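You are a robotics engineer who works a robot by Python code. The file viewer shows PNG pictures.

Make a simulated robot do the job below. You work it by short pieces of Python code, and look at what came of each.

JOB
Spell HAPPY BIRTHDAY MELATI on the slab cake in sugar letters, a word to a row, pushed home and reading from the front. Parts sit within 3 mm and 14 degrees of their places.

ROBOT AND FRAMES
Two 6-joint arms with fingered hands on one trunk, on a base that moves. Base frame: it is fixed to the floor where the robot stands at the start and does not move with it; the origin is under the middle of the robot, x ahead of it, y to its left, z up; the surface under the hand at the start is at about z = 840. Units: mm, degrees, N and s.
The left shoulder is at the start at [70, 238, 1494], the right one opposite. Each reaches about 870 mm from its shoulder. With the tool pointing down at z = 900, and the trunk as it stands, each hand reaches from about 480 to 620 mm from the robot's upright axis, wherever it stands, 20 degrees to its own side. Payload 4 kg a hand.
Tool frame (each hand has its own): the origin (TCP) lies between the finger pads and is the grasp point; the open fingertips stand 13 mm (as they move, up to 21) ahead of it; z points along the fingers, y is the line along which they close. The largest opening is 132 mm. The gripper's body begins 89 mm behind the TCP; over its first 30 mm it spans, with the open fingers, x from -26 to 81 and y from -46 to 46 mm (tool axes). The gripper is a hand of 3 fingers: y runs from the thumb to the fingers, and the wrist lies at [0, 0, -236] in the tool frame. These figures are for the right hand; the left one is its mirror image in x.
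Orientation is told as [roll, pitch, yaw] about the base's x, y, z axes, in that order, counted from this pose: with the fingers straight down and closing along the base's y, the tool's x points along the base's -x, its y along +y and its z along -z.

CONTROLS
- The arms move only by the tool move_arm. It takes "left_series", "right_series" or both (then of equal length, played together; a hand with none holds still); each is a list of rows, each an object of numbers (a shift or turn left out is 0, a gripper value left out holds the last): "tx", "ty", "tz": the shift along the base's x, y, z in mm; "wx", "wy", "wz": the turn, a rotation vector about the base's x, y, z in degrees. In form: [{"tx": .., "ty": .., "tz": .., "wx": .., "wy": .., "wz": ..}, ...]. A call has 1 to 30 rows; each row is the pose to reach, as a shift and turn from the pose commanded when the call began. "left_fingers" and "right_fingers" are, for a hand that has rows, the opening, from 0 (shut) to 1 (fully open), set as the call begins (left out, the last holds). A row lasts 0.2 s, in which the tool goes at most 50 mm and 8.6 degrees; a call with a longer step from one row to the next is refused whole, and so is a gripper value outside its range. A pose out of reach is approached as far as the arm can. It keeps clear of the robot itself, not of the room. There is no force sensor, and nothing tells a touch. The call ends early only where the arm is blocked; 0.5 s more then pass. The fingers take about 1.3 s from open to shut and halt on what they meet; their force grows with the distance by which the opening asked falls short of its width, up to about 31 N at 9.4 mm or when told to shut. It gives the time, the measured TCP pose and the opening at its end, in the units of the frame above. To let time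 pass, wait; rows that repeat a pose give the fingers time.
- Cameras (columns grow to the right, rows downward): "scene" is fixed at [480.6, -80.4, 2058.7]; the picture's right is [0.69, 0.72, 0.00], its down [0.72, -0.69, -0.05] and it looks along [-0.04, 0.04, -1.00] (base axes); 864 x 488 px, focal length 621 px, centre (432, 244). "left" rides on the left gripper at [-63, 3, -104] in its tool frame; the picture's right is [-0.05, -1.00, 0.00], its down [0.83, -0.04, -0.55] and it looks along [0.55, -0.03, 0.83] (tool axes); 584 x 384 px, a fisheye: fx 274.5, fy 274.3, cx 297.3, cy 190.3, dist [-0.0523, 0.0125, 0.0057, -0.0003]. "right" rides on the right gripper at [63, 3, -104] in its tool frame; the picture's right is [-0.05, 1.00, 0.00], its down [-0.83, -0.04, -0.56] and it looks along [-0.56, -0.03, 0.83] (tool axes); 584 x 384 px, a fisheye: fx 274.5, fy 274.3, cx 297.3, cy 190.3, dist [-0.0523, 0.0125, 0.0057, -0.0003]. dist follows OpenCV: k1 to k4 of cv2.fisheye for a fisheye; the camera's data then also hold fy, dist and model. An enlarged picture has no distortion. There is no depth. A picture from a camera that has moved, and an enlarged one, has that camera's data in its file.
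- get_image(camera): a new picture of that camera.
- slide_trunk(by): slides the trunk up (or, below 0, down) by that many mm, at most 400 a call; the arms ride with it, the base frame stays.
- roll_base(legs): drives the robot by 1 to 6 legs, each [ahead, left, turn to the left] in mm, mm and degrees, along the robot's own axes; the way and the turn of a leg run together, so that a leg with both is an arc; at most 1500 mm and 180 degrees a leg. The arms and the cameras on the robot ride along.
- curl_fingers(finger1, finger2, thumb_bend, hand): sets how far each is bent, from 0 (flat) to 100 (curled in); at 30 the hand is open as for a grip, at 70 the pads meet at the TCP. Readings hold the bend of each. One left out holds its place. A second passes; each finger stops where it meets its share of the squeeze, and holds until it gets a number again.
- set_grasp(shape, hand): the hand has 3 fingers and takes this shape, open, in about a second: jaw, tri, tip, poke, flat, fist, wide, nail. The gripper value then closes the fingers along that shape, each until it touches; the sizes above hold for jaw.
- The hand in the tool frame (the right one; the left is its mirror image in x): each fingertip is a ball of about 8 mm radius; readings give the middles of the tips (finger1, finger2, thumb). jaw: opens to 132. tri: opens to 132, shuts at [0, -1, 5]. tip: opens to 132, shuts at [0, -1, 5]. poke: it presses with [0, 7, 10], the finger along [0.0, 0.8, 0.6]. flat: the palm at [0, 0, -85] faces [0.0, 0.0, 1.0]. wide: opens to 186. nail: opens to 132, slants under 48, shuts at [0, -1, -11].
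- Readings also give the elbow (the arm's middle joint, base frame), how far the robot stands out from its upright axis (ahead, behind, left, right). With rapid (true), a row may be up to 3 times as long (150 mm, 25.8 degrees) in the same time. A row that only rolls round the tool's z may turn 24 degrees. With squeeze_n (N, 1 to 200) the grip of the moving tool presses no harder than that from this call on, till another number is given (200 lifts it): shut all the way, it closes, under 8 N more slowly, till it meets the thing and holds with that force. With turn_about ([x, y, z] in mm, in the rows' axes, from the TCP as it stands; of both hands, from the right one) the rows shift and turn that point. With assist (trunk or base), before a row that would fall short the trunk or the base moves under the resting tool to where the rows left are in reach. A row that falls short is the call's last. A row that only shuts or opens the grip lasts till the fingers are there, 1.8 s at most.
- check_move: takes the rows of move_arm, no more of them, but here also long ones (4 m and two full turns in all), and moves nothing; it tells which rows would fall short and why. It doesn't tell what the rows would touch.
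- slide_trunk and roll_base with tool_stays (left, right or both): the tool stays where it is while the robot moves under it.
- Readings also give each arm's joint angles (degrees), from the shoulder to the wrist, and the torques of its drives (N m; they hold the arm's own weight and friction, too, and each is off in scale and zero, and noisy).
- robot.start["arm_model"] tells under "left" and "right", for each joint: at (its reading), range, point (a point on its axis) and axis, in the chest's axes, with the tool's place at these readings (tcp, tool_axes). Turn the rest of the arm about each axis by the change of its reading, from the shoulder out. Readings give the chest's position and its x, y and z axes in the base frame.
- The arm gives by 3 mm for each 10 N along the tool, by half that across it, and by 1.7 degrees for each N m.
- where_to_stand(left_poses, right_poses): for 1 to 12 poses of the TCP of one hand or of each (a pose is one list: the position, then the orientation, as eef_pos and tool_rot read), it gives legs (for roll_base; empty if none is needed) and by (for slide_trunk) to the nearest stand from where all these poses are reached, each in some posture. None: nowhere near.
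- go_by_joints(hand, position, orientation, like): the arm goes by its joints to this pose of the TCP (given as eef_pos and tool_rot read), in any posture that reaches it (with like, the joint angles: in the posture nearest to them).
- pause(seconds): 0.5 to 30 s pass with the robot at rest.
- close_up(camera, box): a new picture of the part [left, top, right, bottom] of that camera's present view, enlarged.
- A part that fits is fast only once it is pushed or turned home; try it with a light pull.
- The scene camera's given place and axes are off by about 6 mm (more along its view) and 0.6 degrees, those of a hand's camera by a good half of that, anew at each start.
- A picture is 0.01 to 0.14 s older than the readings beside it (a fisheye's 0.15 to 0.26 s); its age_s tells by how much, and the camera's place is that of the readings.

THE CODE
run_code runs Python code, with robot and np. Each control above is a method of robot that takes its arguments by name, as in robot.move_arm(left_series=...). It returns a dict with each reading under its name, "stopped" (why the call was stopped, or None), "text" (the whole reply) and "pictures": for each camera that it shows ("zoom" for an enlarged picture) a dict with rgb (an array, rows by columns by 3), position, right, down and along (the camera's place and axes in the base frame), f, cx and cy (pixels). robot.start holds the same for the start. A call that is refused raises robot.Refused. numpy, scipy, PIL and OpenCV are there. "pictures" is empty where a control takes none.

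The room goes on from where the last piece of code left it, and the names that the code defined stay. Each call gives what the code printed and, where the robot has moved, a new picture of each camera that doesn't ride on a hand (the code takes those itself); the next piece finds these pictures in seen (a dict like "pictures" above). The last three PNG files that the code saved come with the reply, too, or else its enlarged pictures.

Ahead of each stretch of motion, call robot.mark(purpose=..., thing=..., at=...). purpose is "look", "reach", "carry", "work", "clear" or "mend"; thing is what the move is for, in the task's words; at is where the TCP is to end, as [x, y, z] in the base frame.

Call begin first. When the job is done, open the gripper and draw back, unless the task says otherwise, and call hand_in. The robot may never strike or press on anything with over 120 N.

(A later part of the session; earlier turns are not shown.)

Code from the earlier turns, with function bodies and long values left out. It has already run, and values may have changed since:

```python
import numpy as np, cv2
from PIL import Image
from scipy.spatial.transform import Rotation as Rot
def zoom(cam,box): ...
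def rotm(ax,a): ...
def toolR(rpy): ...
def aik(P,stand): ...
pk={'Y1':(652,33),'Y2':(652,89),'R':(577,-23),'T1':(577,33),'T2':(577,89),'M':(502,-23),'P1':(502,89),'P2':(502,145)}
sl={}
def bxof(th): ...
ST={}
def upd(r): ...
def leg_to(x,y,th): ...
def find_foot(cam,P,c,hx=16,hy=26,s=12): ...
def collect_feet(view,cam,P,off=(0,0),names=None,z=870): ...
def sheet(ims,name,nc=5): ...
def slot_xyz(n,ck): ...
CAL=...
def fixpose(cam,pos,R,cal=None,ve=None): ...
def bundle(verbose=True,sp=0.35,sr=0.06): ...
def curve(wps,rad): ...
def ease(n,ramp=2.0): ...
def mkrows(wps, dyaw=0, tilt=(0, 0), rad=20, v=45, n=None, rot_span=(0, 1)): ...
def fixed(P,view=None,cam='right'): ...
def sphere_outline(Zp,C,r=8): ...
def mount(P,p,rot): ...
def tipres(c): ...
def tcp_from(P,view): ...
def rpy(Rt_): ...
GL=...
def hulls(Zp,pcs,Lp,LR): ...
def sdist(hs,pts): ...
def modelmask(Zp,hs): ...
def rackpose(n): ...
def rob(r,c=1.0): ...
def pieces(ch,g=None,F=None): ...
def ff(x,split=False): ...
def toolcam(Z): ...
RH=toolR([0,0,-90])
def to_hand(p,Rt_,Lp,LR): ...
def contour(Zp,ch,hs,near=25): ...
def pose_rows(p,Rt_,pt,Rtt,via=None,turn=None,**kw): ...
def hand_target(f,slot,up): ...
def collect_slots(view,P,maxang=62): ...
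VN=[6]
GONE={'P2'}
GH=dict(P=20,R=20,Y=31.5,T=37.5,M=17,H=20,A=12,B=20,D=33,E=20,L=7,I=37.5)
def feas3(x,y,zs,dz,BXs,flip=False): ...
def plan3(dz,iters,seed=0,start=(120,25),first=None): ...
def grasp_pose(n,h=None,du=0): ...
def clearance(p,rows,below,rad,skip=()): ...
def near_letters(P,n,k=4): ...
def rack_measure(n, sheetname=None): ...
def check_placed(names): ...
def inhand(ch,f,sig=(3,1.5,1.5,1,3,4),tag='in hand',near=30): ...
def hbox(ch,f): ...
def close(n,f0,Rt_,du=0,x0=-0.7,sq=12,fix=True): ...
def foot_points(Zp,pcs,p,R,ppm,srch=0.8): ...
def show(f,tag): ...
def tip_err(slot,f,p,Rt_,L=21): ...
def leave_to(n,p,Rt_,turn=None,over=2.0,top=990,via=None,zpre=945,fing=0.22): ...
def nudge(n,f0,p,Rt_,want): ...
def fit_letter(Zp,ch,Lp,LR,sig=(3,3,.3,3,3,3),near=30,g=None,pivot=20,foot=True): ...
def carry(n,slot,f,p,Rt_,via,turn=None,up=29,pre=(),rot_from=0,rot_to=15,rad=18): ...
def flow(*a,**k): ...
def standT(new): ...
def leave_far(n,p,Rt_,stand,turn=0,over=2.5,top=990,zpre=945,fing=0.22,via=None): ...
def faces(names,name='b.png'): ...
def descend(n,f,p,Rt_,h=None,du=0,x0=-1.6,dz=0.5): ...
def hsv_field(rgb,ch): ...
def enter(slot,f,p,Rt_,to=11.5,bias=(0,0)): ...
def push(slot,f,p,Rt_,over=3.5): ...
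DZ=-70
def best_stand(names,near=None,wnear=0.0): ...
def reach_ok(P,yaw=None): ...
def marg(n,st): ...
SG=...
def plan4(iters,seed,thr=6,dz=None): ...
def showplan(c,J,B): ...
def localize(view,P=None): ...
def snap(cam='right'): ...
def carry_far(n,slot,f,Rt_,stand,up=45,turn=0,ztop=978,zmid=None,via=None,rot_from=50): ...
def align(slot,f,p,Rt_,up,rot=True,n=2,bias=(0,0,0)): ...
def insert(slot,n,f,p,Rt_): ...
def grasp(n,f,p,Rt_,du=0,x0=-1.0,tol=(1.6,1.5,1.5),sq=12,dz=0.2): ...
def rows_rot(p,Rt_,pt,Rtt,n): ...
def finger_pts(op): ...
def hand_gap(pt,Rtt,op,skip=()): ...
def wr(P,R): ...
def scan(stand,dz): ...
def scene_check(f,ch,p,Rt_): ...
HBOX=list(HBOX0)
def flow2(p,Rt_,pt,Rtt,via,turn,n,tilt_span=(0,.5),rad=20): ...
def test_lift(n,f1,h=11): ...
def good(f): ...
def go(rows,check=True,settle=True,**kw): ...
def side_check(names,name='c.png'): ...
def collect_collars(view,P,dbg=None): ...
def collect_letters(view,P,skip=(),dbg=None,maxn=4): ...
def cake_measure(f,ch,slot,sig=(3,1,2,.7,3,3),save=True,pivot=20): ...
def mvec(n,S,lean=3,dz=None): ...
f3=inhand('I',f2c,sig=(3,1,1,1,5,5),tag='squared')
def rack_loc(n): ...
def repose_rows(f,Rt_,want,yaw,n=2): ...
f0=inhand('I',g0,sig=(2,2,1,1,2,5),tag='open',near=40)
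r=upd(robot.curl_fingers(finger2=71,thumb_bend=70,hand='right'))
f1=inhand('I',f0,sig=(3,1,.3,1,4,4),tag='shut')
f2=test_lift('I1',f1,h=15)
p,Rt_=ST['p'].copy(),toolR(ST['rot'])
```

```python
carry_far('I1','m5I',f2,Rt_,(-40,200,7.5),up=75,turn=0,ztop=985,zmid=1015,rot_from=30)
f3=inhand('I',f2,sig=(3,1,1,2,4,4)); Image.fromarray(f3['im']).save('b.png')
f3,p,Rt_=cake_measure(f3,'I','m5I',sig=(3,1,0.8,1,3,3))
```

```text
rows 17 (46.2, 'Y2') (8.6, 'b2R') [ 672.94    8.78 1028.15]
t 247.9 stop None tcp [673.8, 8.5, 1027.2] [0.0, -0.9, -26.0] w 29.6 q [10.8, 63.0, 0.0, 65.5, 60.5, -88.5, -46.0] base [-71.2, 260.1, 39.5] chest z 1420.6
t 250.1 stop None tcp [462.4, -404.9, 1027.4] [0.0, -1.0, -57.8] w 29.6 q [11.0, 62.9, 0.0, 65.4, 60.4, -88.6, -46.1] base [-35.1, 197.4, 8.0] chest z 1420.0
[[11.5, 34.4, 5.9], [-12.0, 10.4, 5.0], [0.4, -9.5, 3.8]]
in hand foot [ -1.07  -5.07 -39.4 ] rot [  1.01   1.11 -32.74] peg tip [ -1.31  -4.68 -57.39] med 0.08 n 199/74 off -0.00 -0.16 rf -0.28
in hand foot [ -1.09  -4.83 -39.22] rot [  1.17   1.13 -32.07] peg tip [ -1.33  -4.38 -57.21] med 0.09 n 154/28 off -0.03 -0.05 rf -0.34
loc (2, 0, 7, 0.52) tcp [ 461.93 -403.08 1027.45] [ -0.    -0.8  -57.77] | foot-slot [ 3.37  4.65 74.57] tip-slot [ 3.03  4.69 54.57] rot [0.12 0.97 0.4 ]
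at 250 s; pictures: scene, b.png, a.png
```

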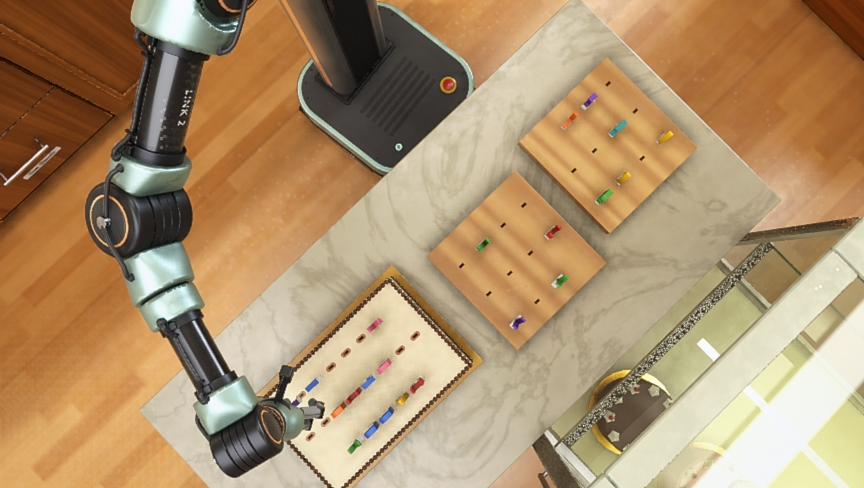

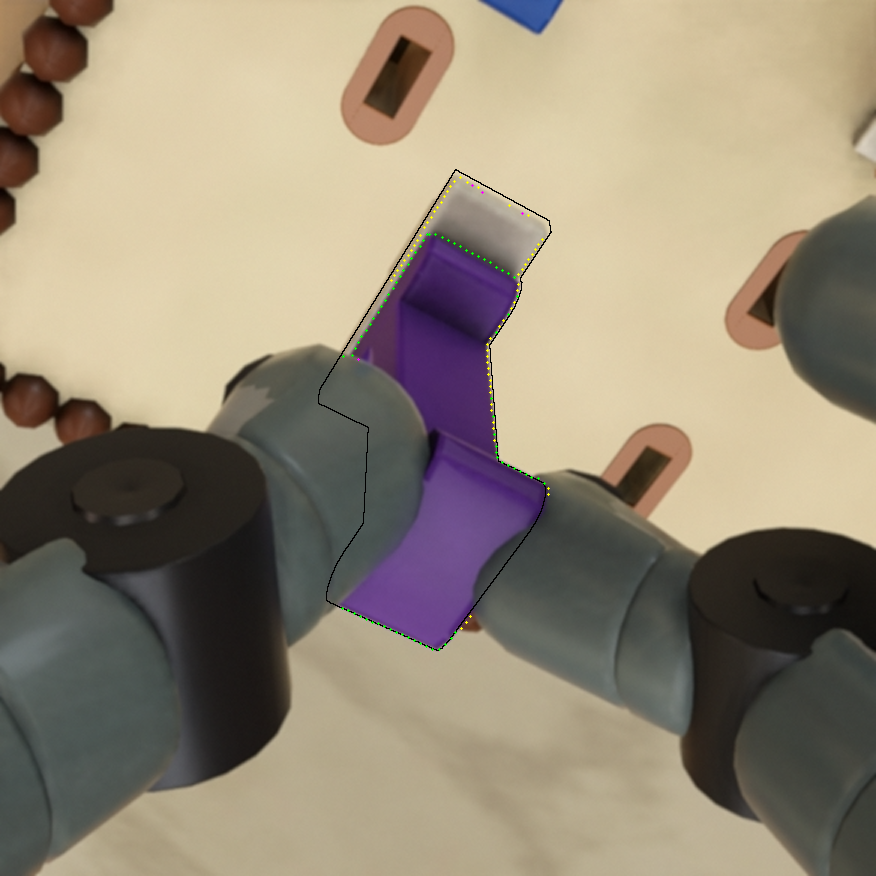

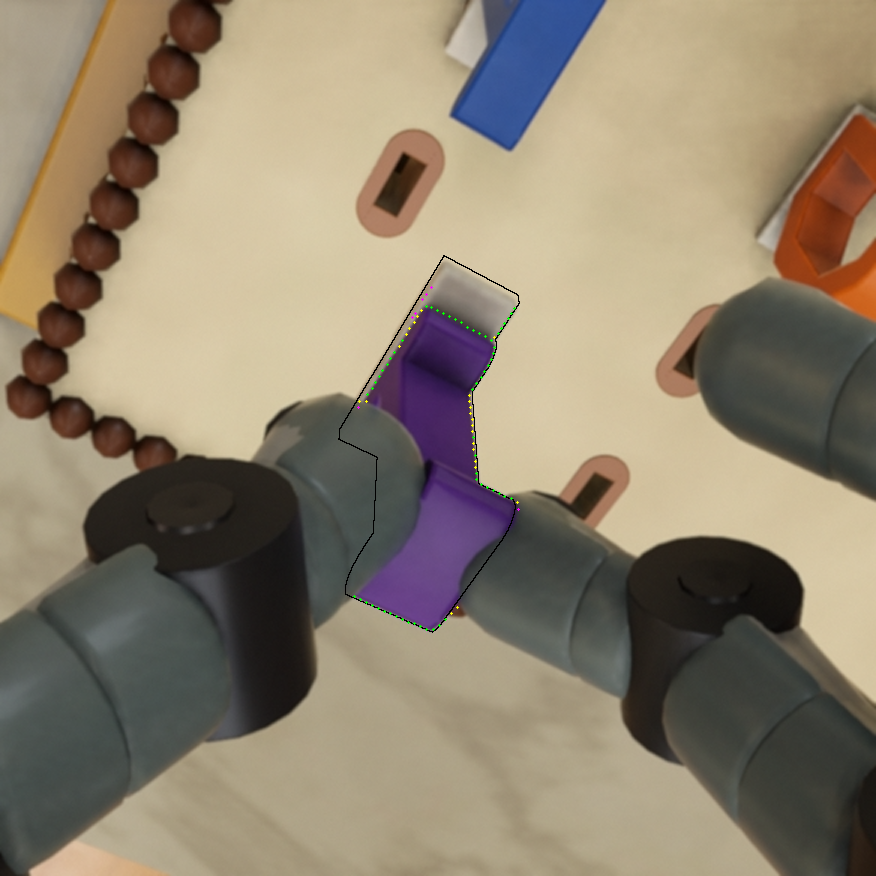

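```python
f3['p']=f3['p']+[0,-0.25,-0.2]
align('m5I',f3,p,Rt_,24.5)
f3,p,Rt_=cake_measure(f3,'I','m5I',sig=(3,.7,.4,.7,3,3))
```

```text
t 251.6 stop None tcp [458.1, -408.2, 977.9] [0.8, -1.2, -58.3] w 29.6 q [10.5, 58.4, 0.0, 60.1, 57.2, -82.8, -49.1] base [-35.1, 197.3, 8.0] chest z 1420.0
[[11.5, 34.4, 5.9], [-12.0, 10.4, 5.0], [0.4, -9.5, 3.8]]
in hand foot [ -1.24  -5.03 -39.42] rot [  0.99   1.32 -32.08] peg tip [ -1.54  -4.62 -57.42] med 0.08 n 154/48 off -0.06 -0.02 rf -0.07
loc (1, 0, 5, 0.57) tcp [ 458.06 -407.07  979.03] [  0.86  -1.34 -58.28] | foot-slot [ 0.19  0.37 25.98] tip-slot [0.16 0.34 5.98] rot [-0.1   0.08 -0.11]
at 252 s; pictures: scene, a.png
```

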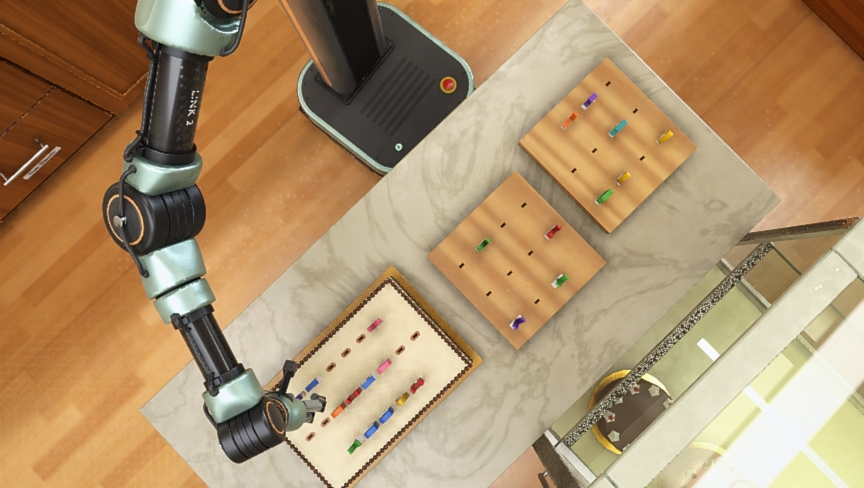

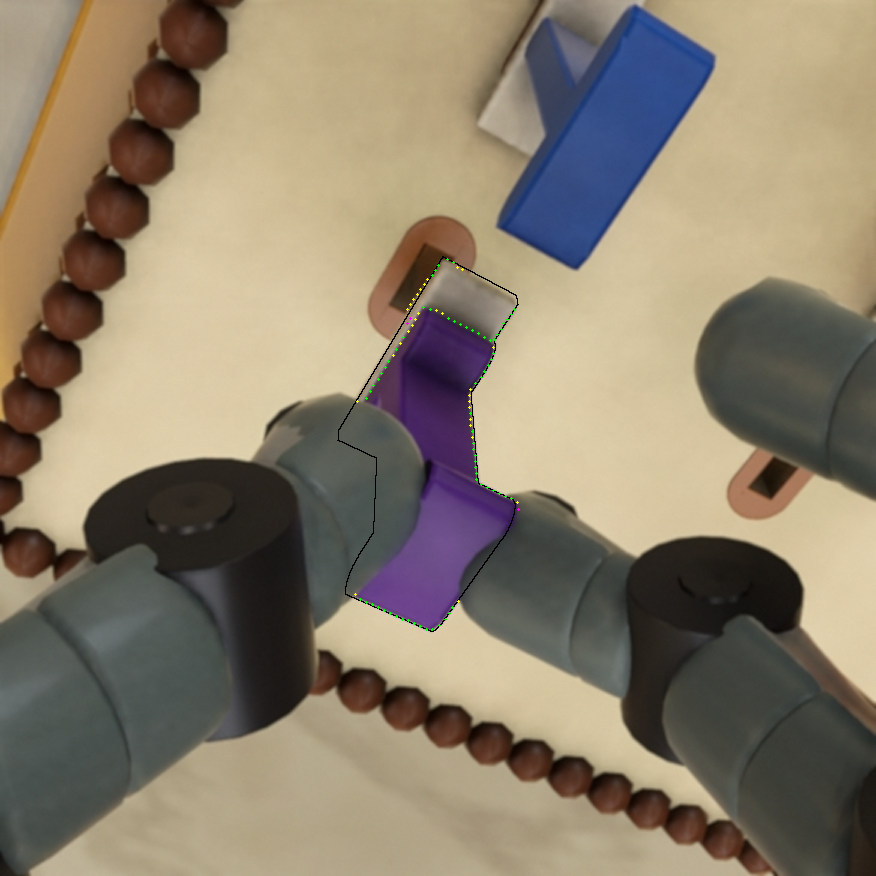

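```python
ok,f,p,Rt_,short=insert('m5I','I1',f3,p,Rt_)
```

```text
t 252.8 stop None tcp [456.8, -410.9, 962.7] [0.8, -1.2, -58.3] w 29.6 q [11.3, 56.8, 0.0, 57.9, 55.6, -81.6, -50.4] base [-35.1, 197.3, 8.0] chest z 1420.0
[[11.5, 34.4, 5.9], [-12.0, 10.4, 5.0], [0.4, -9.5, 3.8]] [6.63, 10.24, -0.66, 2.95, -0.06, 0.05, -0.02]
in hand foot [ -1.08  -4.79 -39.43] rot [  1.4    1.07 -31.77] peg tip [ -1.28  -4.28 -57.42] med 0.11 n 156/55 off -0.06 -0.01 rf 0.01
loc (2, 0, 2, 0.41) tcp [ 457.47 -407.42  965.31] [  0.84  -1.33 -58.32] | foot-slot [-0.41  0.33 12.25] tip-slot [-0.4   0.46 -7.74] rot [ 0.36 -0.02  0.17]
asked [-0.17 -0.34] -14.482798843226192 moved [ -0.6   -0.35 -13.72]
t 254.5 stop None tcp [458.4, -408.8, 948.2] [0.9, -1.3, -58.3] w 31.9 q [12.9, 54.7, 0.0, 55.0, 53.4, -80.2, -52.1] base [-35.0, 197.3, 8.0] chest z 1421.0
[[11.5, 34.4, 5.9], [-11.8, 7.6, 4.9], [-0.2, -11.2, 6.0]] [5.06, 9.37, -0.44, 2.28, -0.05, -0.07, 0.02]
in hand foot [ -2.69  -5.61 -35.74] rot [  1.34   0.62 -31.46] peg tip [ -2.76  -5.16 -53.73] med 0.15 n 169/42 off 0.01 -0.07 rf -0.14
loc (1, 0, 3, 0.39) tcp [ 459.4  -406.55  948.7 ] [  0.95  -1.42 -58.25] | foot-slot [ 0.62 -0.31 -0.66] tip-slot [  0.83  -0.17 -20.66] rot [ 0.4  -0.6   0.56]
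moved [  1.94   0.87 -16.61] short 0.14568564347075608
HOME
at 254 s; pictures: scene, a.png
```

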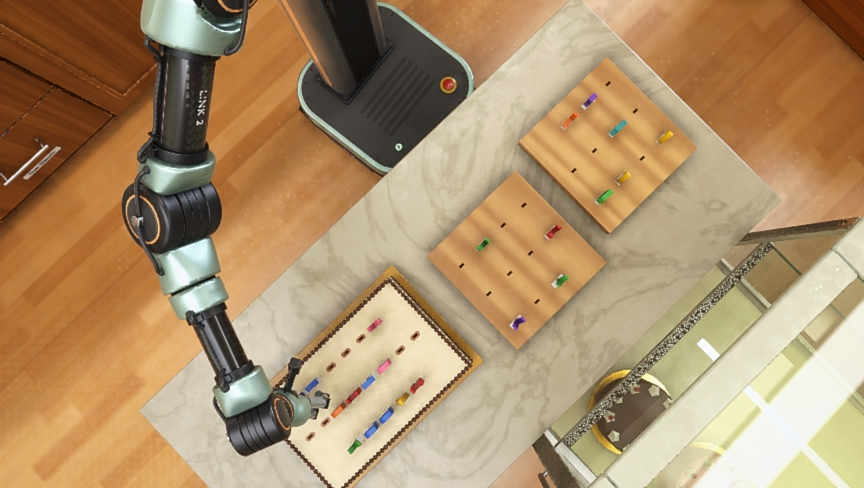

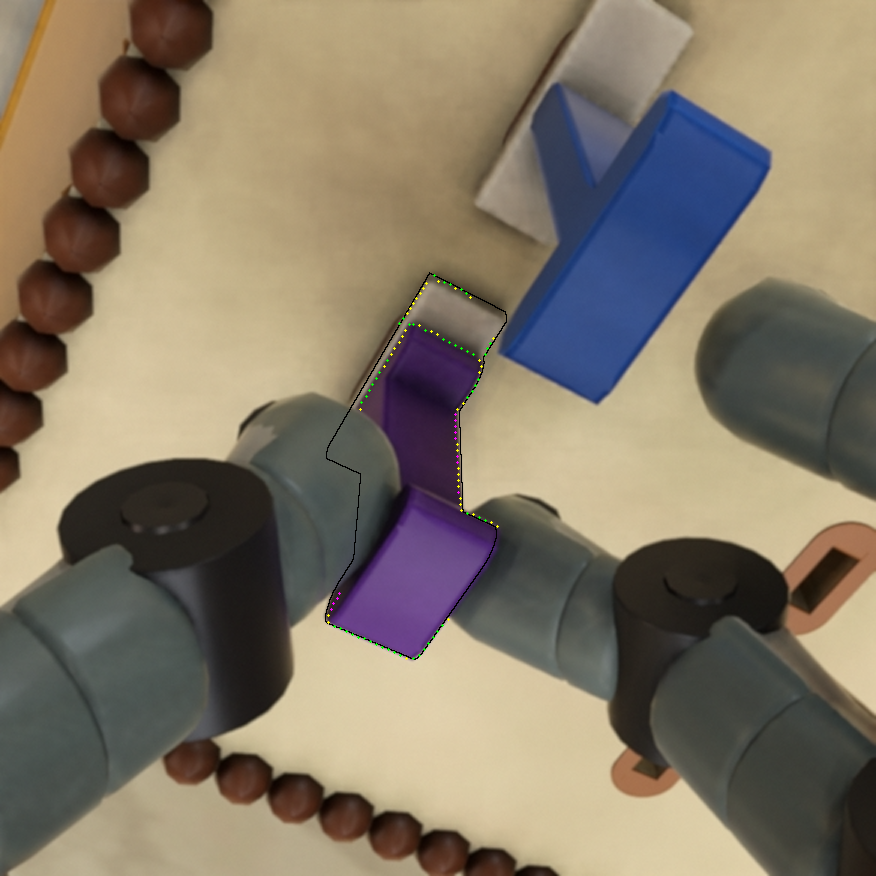

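```python
side_check(['m4T','m5I','b5D'])
```

```text
m4T offset [ 0.57 -0.06 -0.1  -0.04 -0.1  -0.4 ] 426 239 0.04
m5I offset [ 0.03  0.08  1.36 -0.04 -0.34 -0.26] 331 100 0.08
b5D offset [-0.05 -0.66  0.29 -0.84 -0.52 -0.82] 231 37 0.11
at 254 s; pictures: c.png
```

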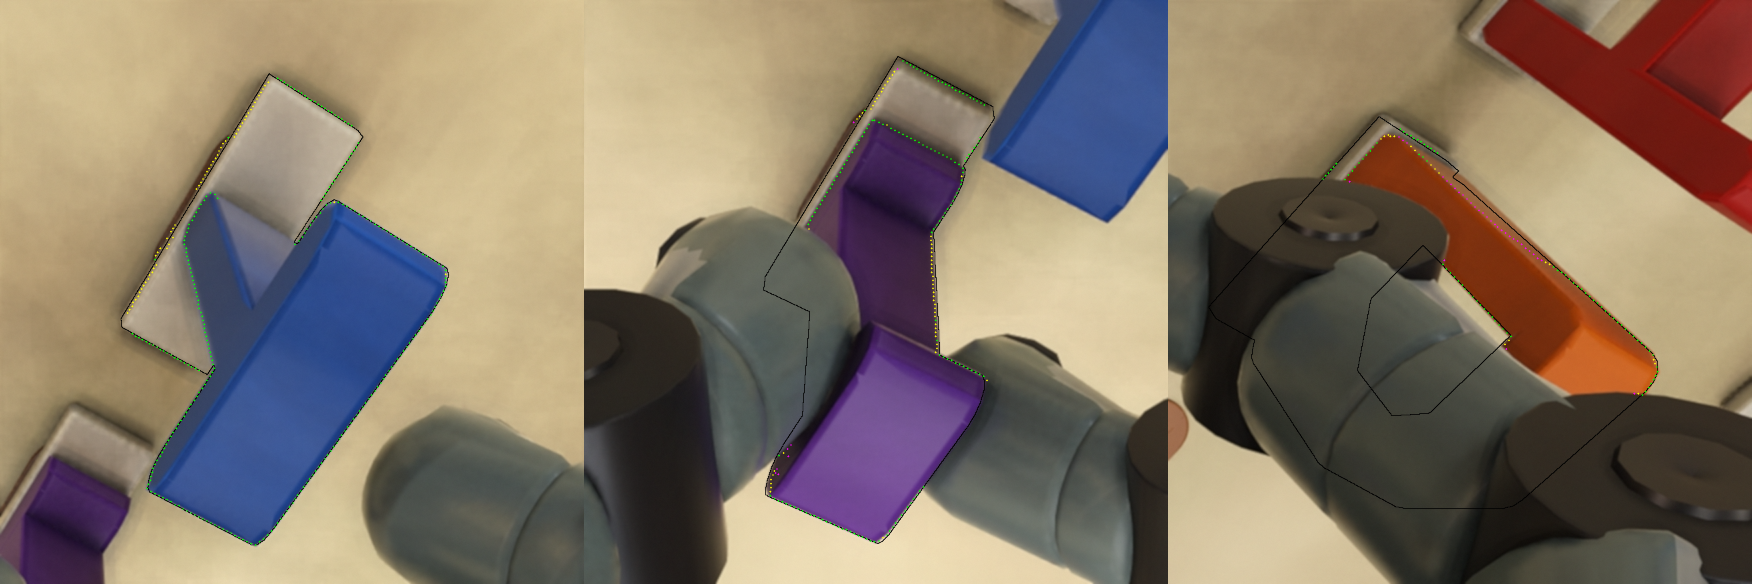

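```python
def thumb_press(slot,p,Rt_,over=5.0):
    s0=slot_xyz(slot,CAL['ck']); th=Rt_@np.array([0,-9.0,4.2]); top=s0+[0,0,2+40.8]
    pc=top+[0,0,8]-th; d=pc-p          # TCP when the thumb just touches a seated letter
    W=[(-2,0,0.5),(-4,0,4),(-4,0,12),(-2.5,d[1]*.3,d[2]+2),(d[0]*.45,d[1]*.7,d[2]+5.5),(d[0],d[1],d[2]+4.5),(d[0],d[1],d[2]+1.5),(d[0],d[1],d[2]-1.5),(d[0],d[1],d[2]-over),(d[0],d[1],d[2]-over)]
    print(d)
    robot.mark(purpose='work',thing='letter '+slot[-1],at=pc.tolist())
    r=robot.curl_fingers(finger2=58,hand='right'); print(r['right_fingertips'],r['right_joint torques'])
    r=go([dict(tx=float(a),ty=float(b),tz=float(c)) for a,b,c in W]); print(r['right_fingertips'],r['right_joint torques'])
    VN[0]+=1; view=f'R{VN[0]:03d}'; P=snap(); ns=len(collect_slots(view,P))
    if ns<4: collect_collars(view,P)
    if ns<3: collect_letters(view,P,skip=(slot,))
    q=localize(view); p2,R2=tcp_from(P,view); print('loc',q,p2,'short',p2[2]-(pc[2]-over))
    return p2,R2,p2[2]-(pc[2]-over)
p,Rt_,short=thumb_press('m5I',p,Rt_)
side_check(['m4T','m5I'])
Image.fromarray(zoom('right',HBOX)['rgb']).save('a.png')
```

```text
[ 8.58 -1.5  17.19]
[[11.5, 34.4, 5.9], [-12.1, 28.6, 4.7], [-0.8, -12.1, 6.1]] [6.22, 10.44, -0.56, 3.08, 0.05, -0.04, 0.02]
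t 258.7 stop None tcp [466.2, -411.6, 965.6] [0.6, -1.5, -58.3] w 29.3 q [16.3, 54.7, 0.0, 53.8, 51.6, -82.6, -52.8] base [-35.1, 197.3, 8.0] chest z 1420.8
[[11.5, 34.4, 5.9], [-12.1, 28.6, 4.7], [-0.1, -8.8, 3.6]] [3.97, 5.4, -0.65, 0.71, 0.17, 0.4, -0.01]
loc (2, 0, 3, 0.65) [ 466.   -409.64  966.3 ] short 5.416474178471276
m4T offset [ 0.48  0.03  0.26 -0.02 -0.25 -0.39] 436 217 0.03
m5I offset [ 0.43  0.1   0.81  0.08 -0.23  0.19] 318 107 0.06
at 259 s; pictures: scene, c.png, a.png
```

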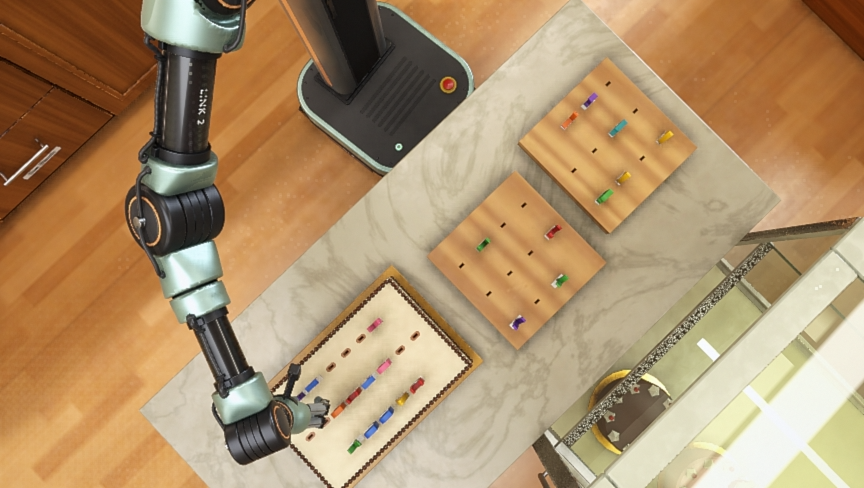

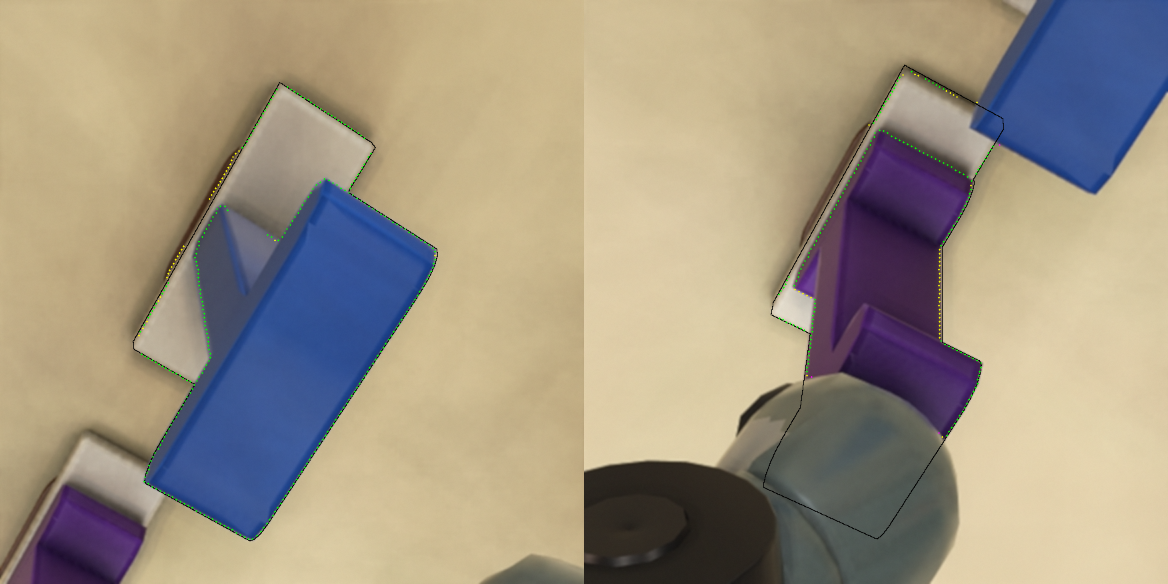

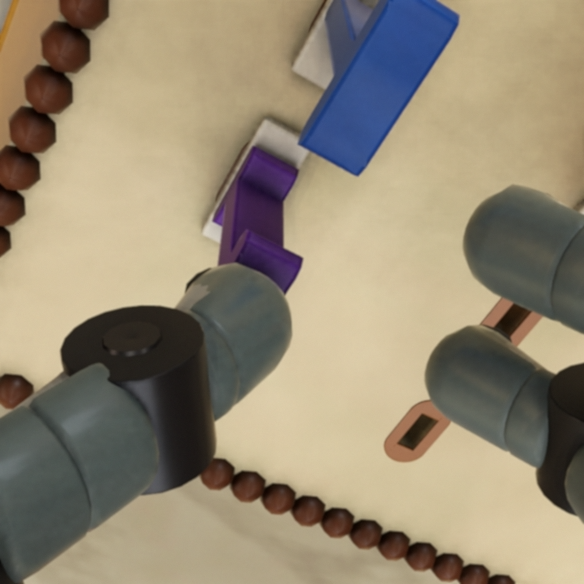

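```python
PINCH={'I':(0,35.5),'L':(10.45,30.0),'Y':(0,18.0)}   # pinch point: y, z in the letter
print(GL['Y'])
for c,(y,z) in PINCH.items(): GH[c]=z
def want_pose(ch,yaw=-31.0):
    R=rotm([0,0,1],yaw); return np.array([-0.5,-5.7,-4.7])-R@[0,*PINCH[ch]],R
if '_gp' not in globals(): _gp=grasp_pose
def grasp_pose(n,h=None,du=0):
    if n[0] not in PINCH: return _gp(n,h,du)
    w,R=want_pose(n[0]); Lp,LR=rackpose(n); A=LR@R.T
    return Lp-A@w,A@RH
def tcp_off(ch,flip=False):
    if ch not in PINCH: return np.zeros(2)
    w,R=want_pose(ch); return (-(R.T@w))[:2]*(-1 if flip else 1)
def mvec(n,S,lean=3,dz=None):
    dz=DZ if dz is None else dz; S=np.atleast_2d(np.array(S,float)); out=np.full(len(S),1e9)
    if n in sl:
        x,y=slot_xyz(n,CAL['ck'])[:2]+tcp_off(n[-1]); zg=913+GH[n[-1]]+4.5; P=[(x+l*4.1,y,z) for z in (zg-3,zg+72) for l in (-lean,lean)]
        if n[-1] in PINCH: P.append((x+9,y,960))
    else:
        x,y=CAL['ft'][n]+tcp_off(n[0],n in pk); zg=873+GH[n[0]]+4.5; P=[(x,y,z) for z in (zg,max(zg+35,945))]
    for q in P:
        k=aik(np.tile(q,(len(S),1)),(S[:,0],S[:,1],S[:,2],dz)); lim=-8.7-np.maximum(k['pit']-18,0)*0.29
        m=np.minimum.reduce([632-k['d'],(0.97-k['sa'])*300,(k['a']-lim)*6,(115-k['wp'])*4])
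        if n in pk: m=np.minimum(m,(k['az']-8.5+(0 if n[0] not in PINCH else -30))*3)
        out=np.minimum(out,m)
    if n in sl: out=np.where(aik(np.tile([x,y,950],(len(S),1)),(S[:,0],S[:,1],S[:,2],DZ))['pit']<-30,-50,out)
    return out
for n in ('L','I2','Y2'): a,b=grasp_pose(n); print(n,a,rpy(b))
print(robot.start['arm_model']['right'])
```

```text
[[(-10.25, 37.25), (0, 19.6), (10.25, 37.25)], [(0, 19.6), (0, 2.0)]]
L [435.89 319.39 907.68] [  0.   0. -59.]
I2 [436.07 364.95 913.18] [  0.   0. -59.]
Y2 [645.33  72.29 895.59] [  0.   0. 121.]
{'at': [36.63, -8.76, 0.0, 67.63, -7.23, -104.39, -86.58], 'range': [[-66.0, 170.0], [-23.0, 147.0], [0.0, 0.0], [2.0, 144.0], [-164.0, 164.0], [-115.0, 115.0], [-172.0, 172.0]], 'point': [[66.2, -170.1, 0.4], [66.2, -239.9, 0.3], [123.1, -225.1, -75.8], [279.8, -190.7, -235.5], [384.6, -180.7, -238.7], [591.8, -168.3, -184.6], [592.0, -168.2, -239.6]], 'axis': [[0.0, -1.0, -0.0015], [-0.8009, 0.0009, -0.5988], [0.0, 0.0, 0.0], [0.0912, -0.9882, -0.1234], [0.9659, 0.0576, 0.2525], [0.0599, -0.9982, -0.0017], [0.0041, 0.0019, -1.0]], 'slides': [False, False, False, False, False, False, False], 'tcp': [592.7, -167.8, -420.9], 'tool_axes': [[-1.0, -0.0002, -0.0041], [-0.0002, 1.0, 0.0019], [0.0041, 0.0019, -1.0]]}
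at 259 s; pictures: none, as the robot has not moved
```

```python
PINCH['Y']=(0,19.5); GH['Y']=19.5; SIDE={'I':1,'L':1,'Y':-1}
def want_pose(ch):
    s=SIDE[ch]; R=rotm([0,0,1],-31.0*s); return np.array([-0.5,-5.7*s,-4.7])-R@[0,*PINCH[ch]],R
def mvec(n,S,lean=3,dz=None):
    dz=DZ if dz is None else dz; S=np.atleast_2d(np.array(S,float)); out=np.full(len(S),1e9)
    if n in sl:
        x,y=slot_xyz(n,CAL['ck'])[:2]+tcp_off(n[-1]); zg=913+GH[n[-1]]+4.5; l_=2 if n[-1] in PINCH else lean; P=[(x+l*4.1,y,z) for z in (zg-3,zg+72) for l in (-l_,l_)]
        if n[-1] in PINCH: P.append((x+9,y,960))
    else:
        x,y=CAL['ft'][n]+tcp_off(n[0],n in pk); zg=873+GH[n[0]]+4.5; P=[(x,y,z) for z in (zg,max(zg+35,945))]
    for q in P:
        k=aik(np.tile(q,(len(S),1)),(S[:,0],S[:,1],S[:,2],dz)); lim=-8.7-np.maximum(k['pit']-18,0)*0.29
        m=np.minimum.reduce([632-k['d'],(0.97-k['sa'])*300,(k['a']-lim)*6,(115-k['wp'])*4])
        if n in pk: m=np.minimum(m,(k['az']-8.5+(0 if n[0] not in PINCH else 31))*3)
        out=np.minimum(out,m)
    if n in sl: out=np.where(aik(np.tile([x,y,950],(len(S),1)),(S[:,0],S[:,1],S[:,2],DZ))['pit']<-30,-50,out)
    return out
print(len(SG),SG.min(0),SG.max(0))
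for seed in range(3): showplan(*plan4(2500,seed,thr=6))
```

```text
832 [ -70. -100.   -5.] [  5. 520.  55.]
3763 moves 9
E>m1E (-57, 360, 20)(-43, 360, 10); I2>b1I (-57, 400, 20)(-21, 380, 15); A1>m3A (-21, 380, 15)(-43, 280, 10); L>m2L (-57, 360, 20)(-43, 340, 10); B>b0B (-43, 340, 10); A3>b6A (-43, 340, 10)(-21, 160, 15); Y2>b7Y (-21, 160, 15)(-21, 140, 15)
3872 moves 9
L>m2L (-57, 360, 20)(-43, 340, 10); B>b0B (-43, 340, 10); A3>b6A (-43, 340, 10)(-21, 160, 15); Y2>b7Y (-21, 160, 15)(-21, 140, 15); E>m1E (-62, 300, 25)(-43, 360, 10); I2>b1I (-57, 400, 20)(-21, 380, 15); A1>m3A (-21, 380, 15)(-5, 300, 5)
3763 moves 9
E>m1E (-57, 360, 20)(-43, 360, 10); I2>b1I (-57, 400, 20)(-21, 380, 15); A1>m3A (-21, 380, 15)(-43, 280, 10); L>m2L (-57, 360, 20)(-43, 340, 10); B>b0B (-43, 340, 10); A3>b6A (-43, 340, 10)(-21, 160, 15); Y2>b7Y (-21, 160, 15)(-21, 140, 15)
at 259 s; pictures: none, as the robot has not moved
```

```python
def leave_far(n,p,Rt_,stand,turn=0,over=2.5,top=990,zpre=945,fing=0.22,via=None):
    pt,Rtt=grasp_pose(n); pt[2]=zpre; T,Rr=standT(stand); q=T(pt); pc=p-[0,0,over]; d=q[:2]-p[:2]; d/=np.linalg.norm(d)
    via=via or [[p[0],p[1],top],[*(q[:2]-70*d),max(978,zpre+5)]]
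    rows=flow(pc,Rt_,q,Rr@Rtt,via=via,turn=turn,pre=[(0,0,over),(0,0,over+1)] if fing else [(0,0,over+1)],rot_from=max(975-p[2],5),rot_to=5,acc=8,rad=16)
    c=clearance(pc,rows,14,50); c2=clearance(q,[dict(zip(('tx','ty','tz'),pt-q))],14,60); print('rows',len(rows),c,c2,q)
    if c[0]<3 or c2[0]<8 or len(rows)>30: raise RuntimeError('path')
    robot.mark(purpose='reach',thing='letter '+n[0],at=pt.tolist()); go(rows,**(dict(right_fingers=fing) if fing else {}))
    return upd(robot.roll_base(legs=[leg_to(*stand)]))
def descend(n,f,p,Rt_,h=None,du=0,x0=-1.6,dz=0.5,fing=None):
    A=Rt_@RH.T; Lp=p+A@f['p']
    if n[0] in PINCH:
        want,Rw=want_pose(n[0]); yl=Rot.from_matrix(rackpose(n)[1].T@A@f['R']).as_rotvec(degrees=True)[2]; Rtt=rotm([0,0,1],yl)@grasp_pose(n)[1]
    else:
        h=GH[n[0]] if h is None else h; want=np.array([x0,du,-(h+4.5)]); Rtt=toolR([0,0,90 if n in pk else -90])
    if np.linalg.norm(Rot.from_matrix(Rtt@Rt_.T).as_rotvec(degrees=True))<1.0: Rtt=Rt_
    pt=Lp-Rtt@RH.T@want; pt[2]+=dz
    rows=flow(p,Rt_,pt,Rtt,via=[[pt[0],pt[1],max(p[2]-14,pt[2]+5)]],rad=6,v=20,v0=16 if not fing else 6,v1=6,rot_to=max(p[2]-pt[2]-14,0))
    robot.mark(purpose='reach',thing='letter '+n[0],at=pt.tolist()); return go(rows,**(dict(right_fingers=fing) if fing else {}))
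r=leave_far('E',p,Rt_,(-57,360,20),over=short,top=1000,fing=None,turn=-45)
f,p,Rt_=rack_measure('E')
check_placed(['m4T','m5I'])
```

```text
rows 17 (13.9, 'm4T') (17.0, 'E') [521.22  78.33 945.  ]
t 262.8 stop None tcp [522.0, 78.1, 943.4] [0.2, -0.2, -102.3] w 30.1 q [22.9, -5.7, 0.0, 79.9, -5.5, -102.6, 21.1] base [-35.1, 197.3, 8.0] chest z 1420.4
t 264.9 stop None tcp [511.2, 359.1, 943.4] [0.2, -0.1, -90.4] w 30.1 q [22.9, -5.6, 0.0, 80.0, -5.3, -102.6, 21.0] base [-62.8, 362.8, 19.8] chest z 1421.1
rack foot [ -0.21   2.76 -70.6 ] rot [0.03 0.27 0.33] peg tip [ -0.29   2.77 -88.6 ] med 0.04 n 343/39 off -0.13 -0.00 rf -0.03
loc (0, 4, 0, 0.2) [ 1.51 -1.48 -0.21 -0.02 -0.02  0.01] tcp [512.76 357.   943.45] [  0.22  -0.09 -90.27] fit shift [-0.06  0.37 -0.14 -0.06  0.05  0.06]
m4T [ 0.42 -0.01  0.   -0.3  -0.09 -0.24  0.05  0.02] 92 0.06
m5I [-0.2  -0.24  0.01  0.53 -0.05  1.6   0.05  0.  ] 97 0.06
at 265 s; pictures: scene, a.png, b.png
```

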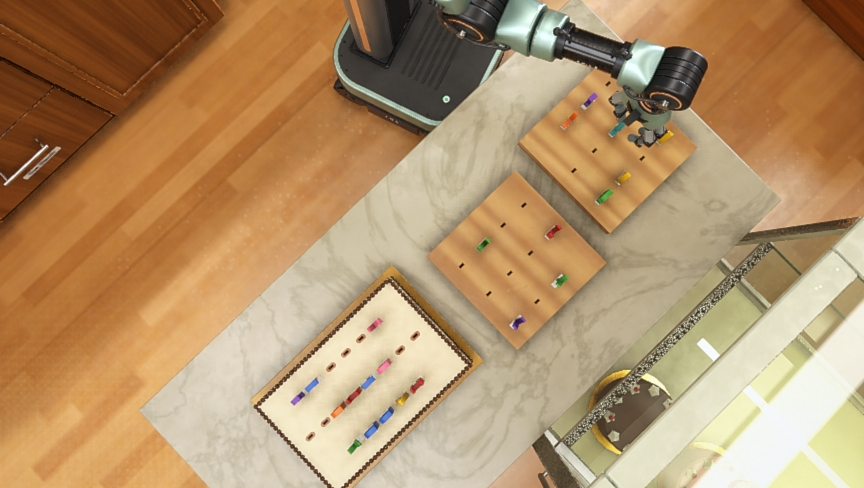

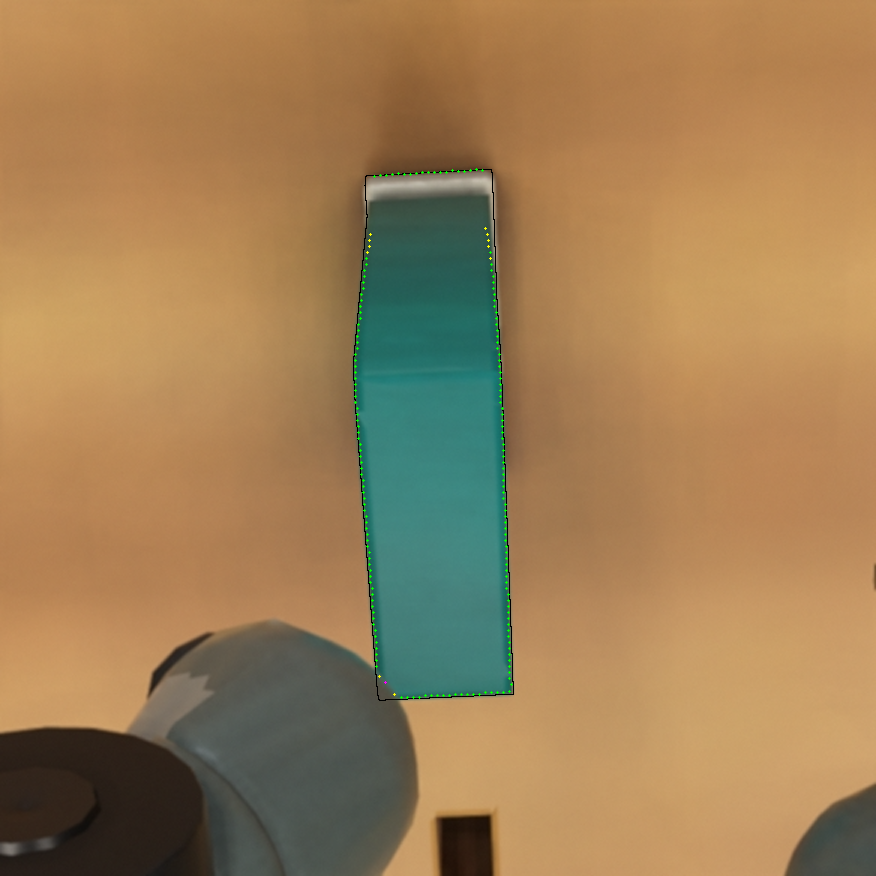

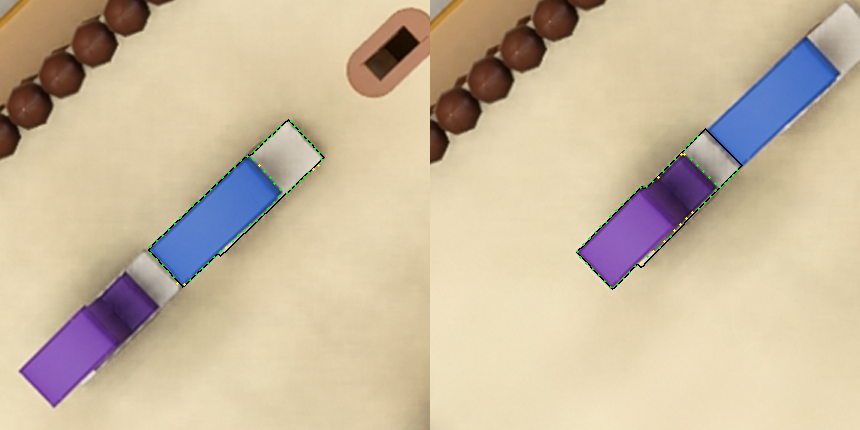

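```python
def grasp(n,f,p,Rt_,du=0,x0=-1.0,tol=(1.6,1.5,1.5),sq=12,dz=0.2,fing=None):
    descend(n,f,p,Rt_,du=du,x0=x0,dz=dz,fing=fing); f0,p,Rt_=rack_measure(n); want=want_pose(n[0])[0] if n[0] in PINCH else np.array([x0,du,-GH[n[0]]-4.5])
    e=f0['p']-want
    if n[0] in PINCH: e=f0['p']+f0['R']@[0,*PINCH[n[0]]]-[-0.5,-5.7*SIDE[n[0]],-4.7]; want=f0['p']-e; e=f0['R'].T@e
    print('off',e)
    if (np.abs(e)>tol).any(): print('nudge',e); f0,p,Rt_=nudge(n,f0,p,Rt_,want)
    robot.mark(purpose='reach',thing='letter '+n[0],at=p.tolist())
    if n[0] in PINCH: r=upd(robot.curl_fingers(**{'finger2' if SIDE[n[0]]>0 else 'finger1':73},thumb_bend=70,hand='right'))
    else: r=upd(robot.move_arm(right_series=[dict(tx=0,ty=0,tz=0)],right_fingers=0.0,squeeze_n=sq))
    print(r['right_fingertips'])
    f1=inhand(n[0],f0,sig=(3,1,.3,1,4,4),tag='shut'); Image.fromarray(f1['im']).save('a.png'); GONE.add(n)
    return f1,p,Rt_
GH['E']=38.0
f1,p,Rt_=grasp('E',f,p,Rt_,x0=-0.8,tol=(1.5,1.0,0.9),dz=-0.2,fing=0.22)
f2=test_lift('E',f1,h=14)
```

```text
t 266.1 stop None tcp [513.6, 361.4, 915.0] [0.2, -0.1, -90.4] w 29.4 q [22.8, -5.5, 0.0, 75.0, -5.3, -97.6, 21.5] base [-62.8, 362.6, 19.8] chest z 1421.0
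rack foot [ -1.87   2.21 -42.59] rot [0.24 0.17 0.38] peg tip [ -1.92   2.29 -60.59] med 0.03 n 388/44 off -0.10 0.04 rf 0.06
loc (0, 4, 0, 0.4) [ 2.55 -3.79 -0.68 -0.03 -0.02  0.03] tcp [514.77 357.5  915.64] [  0.23  -0.14 -90.31] fit shift [ 0.15  0.28  0.05  0.1  -0.06  0.07]
off [-1.07  2.21 -0.09]
nudge [-1.07  2.21 -0.09]
t 266.8 stop None tcp [511.5, 364.3, 912.8] [0.2, -0.1, -90.4] w 29.4 q [22.8, -5.9, 0.0, 75.0, -5.6, -97.5, 21.6] base [-62.8, 362.6, 19.8] chest z 1421.0
rack foot [ -0.86  -0.04 -41.15] rot [0.07 0.17 0.35] peg tip [ -0.91  -0.02 -59.15] med 0.03 n 391/41 off -0.12 0.00 rf -0.01
loc (0, 4, 0, 0.31) [ 2.04 -4.99 -1.06 -0.05 -0.02  0.03] tcp [513.4  359.56 914.02] [  0.27  -0.1  -90.34] fit shift [-0.2   0.16 -0.12 -0.03 -0.11  0.01]
t 268.6 stop None tcp [511.7, 363.8, 912.5] [0.2, -0.1, -90.4] w 8.9 q [22.8, -5.8, 0.0, 75.0, -5.6, -97.5, 21.6] base [-62.8, 362.6, 19.8] chest z 1421.0
[[12.3, 11.7, 4.7], [-11.2, 10.3, 4.7], [0.1, -10.4, 2.6]]
shut foot [ -1.18   0.23 -41.21] rot [0.11 2.08 0.23] peg tip [ -1.83   0.26 -59.2 ] med 0.05 n 210/34 off -0.13 0.01 rf 0.02
t 269.7 stop None tcp [512.4, 363.0, 927.9] [0.2, -0.1, -90.4] w 8.3 q [22.9, -6.0, 0.0, 77.3, -5.7, -99.9, 21.4] base [-62.8, 362.6, 19.8] chest z 1421.0
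[[12.3, 11.7, 4.7], [-11.3, 11.6, 5.5], [0.1, -10.4, 2.6]]
half out foot [ -0.93  -0.09 -41.6 ] rot [-0.03  2.18 -0.3 ] peg tip [ -1.62  -0.1  -59.59] med 0.03 n 229/34 off -0.14 0.06 rf 0.11
at 270 s; pictures: scene, a.png, b.png
```

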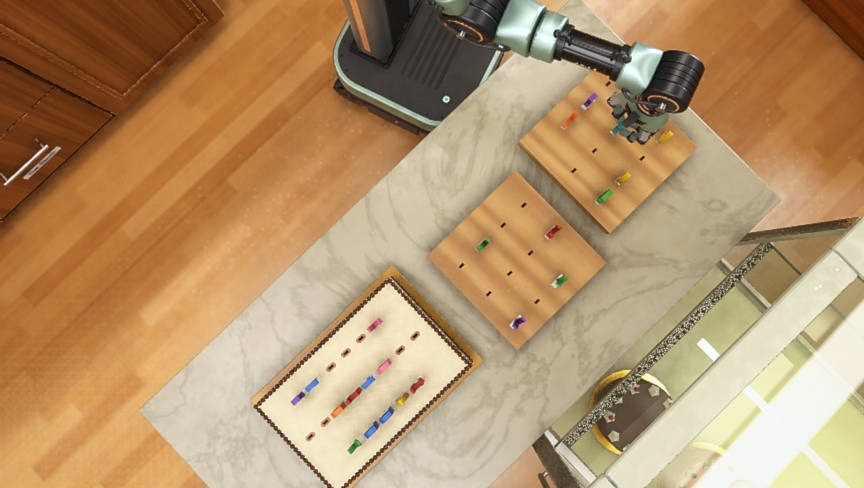

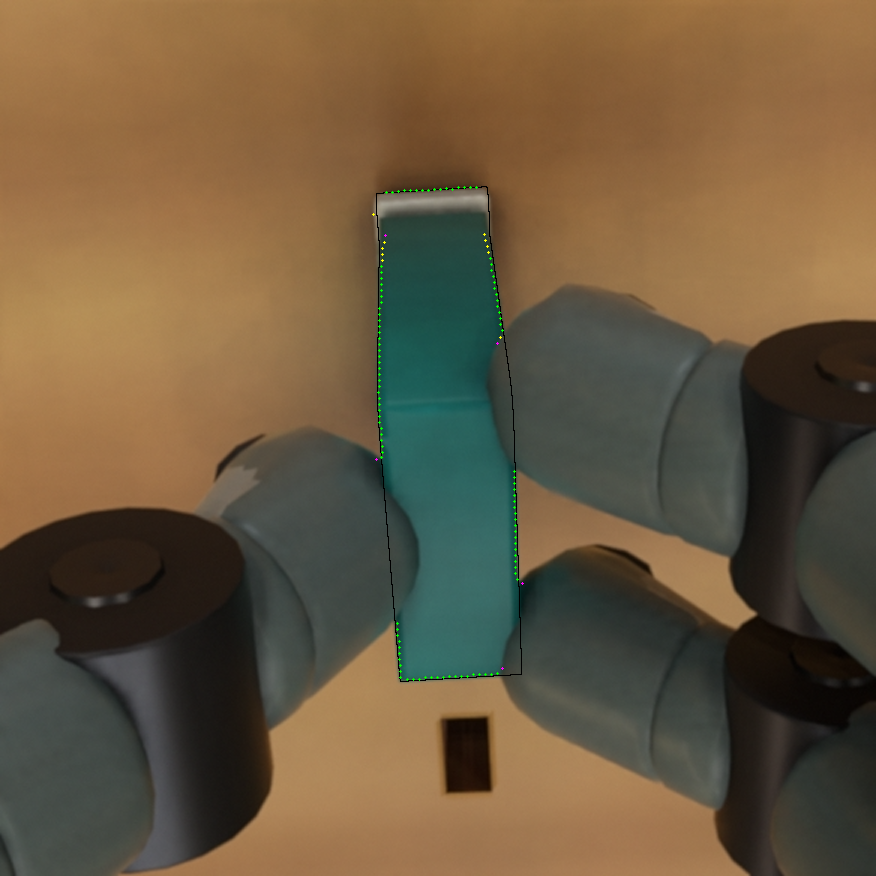

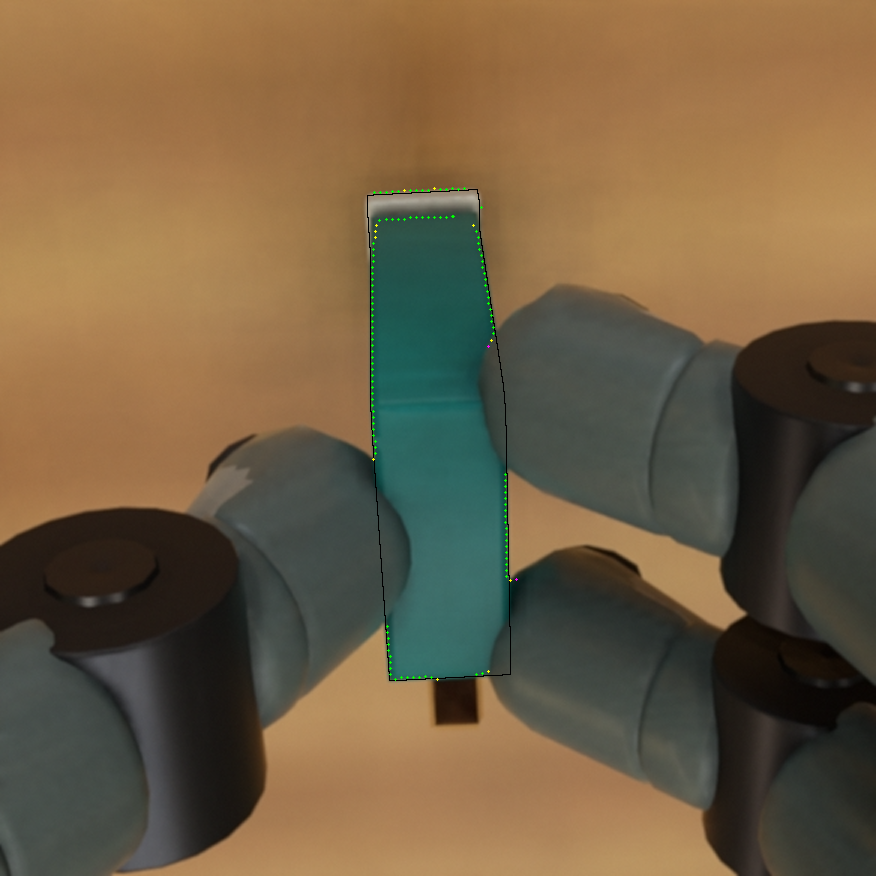

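```python
for s in [(-43,360,10),(-40,350,7.5),(-43,340,10),(-57,340,15),(-50,350,10)]: print(s,round(marg('m1E',s),1))
carry_far('E','m1E',f2,Rt_,(-43,355,10),up=74,turn=0,ztop=985,zmid=1015,rot_from=30)
f3,p,Rt_=cake_measure(f2,'E','m1E',sig=(3,1,0.6,1,5,5))
```

```text
(-43, 360, 10) 9.3
(-40, 350, 7.5) 20.2
(-43, 340, 10) 6.4
(-57, 340, 15) -10.8
(-50, 350, 10) 12.2
rows 18 (999, None) (7.7, 'm0M') [ 538.3  -159.64 1029.34]
t 274.2 stop None tcp [536.3, -158.7, 1030.1] [2.0, 0.2, -80.2] w 8.2 q [2.7, 69.7, 0.0, 64.2, 71.2, -81.7, -14.5] base [-62.8, 362.6, 19.8] chest z 1420.5
t 275.9 stop None tcp [460.8, -263.2, 1029.9] [2.0, 0.2, -89.9] w 8.2 q [2.4, 69.8, 0.0, 64.3, 71.4, -81.6, -14.4] base [-39.3, 352.8, 10.1] chest z 1421.2
[[12.3, 11.5, 3.2], [-11.0, 10.3, 4.2], [0.1, -10.4, 2.6]]
in hand foot [ -1.14   0.45 -41.81] rot [0.75 2.06 0.04] peg tip [ -1.79   0.68 -59.79] med 0.06 n 190/24 off -0.18 0.01 rf 0.07
loc (4, 0, 0, 0.23) tcp [ 460.91 -260.46 1028.36] [  2.01   0.29 -89.96] | foot-slot [ 0.15  2.27 72.8 ] tip-slot [ 0.13  2.63 52.81] rot [1.04 0.05 0.34]
at 276 s; pictures: scene, a.png
```

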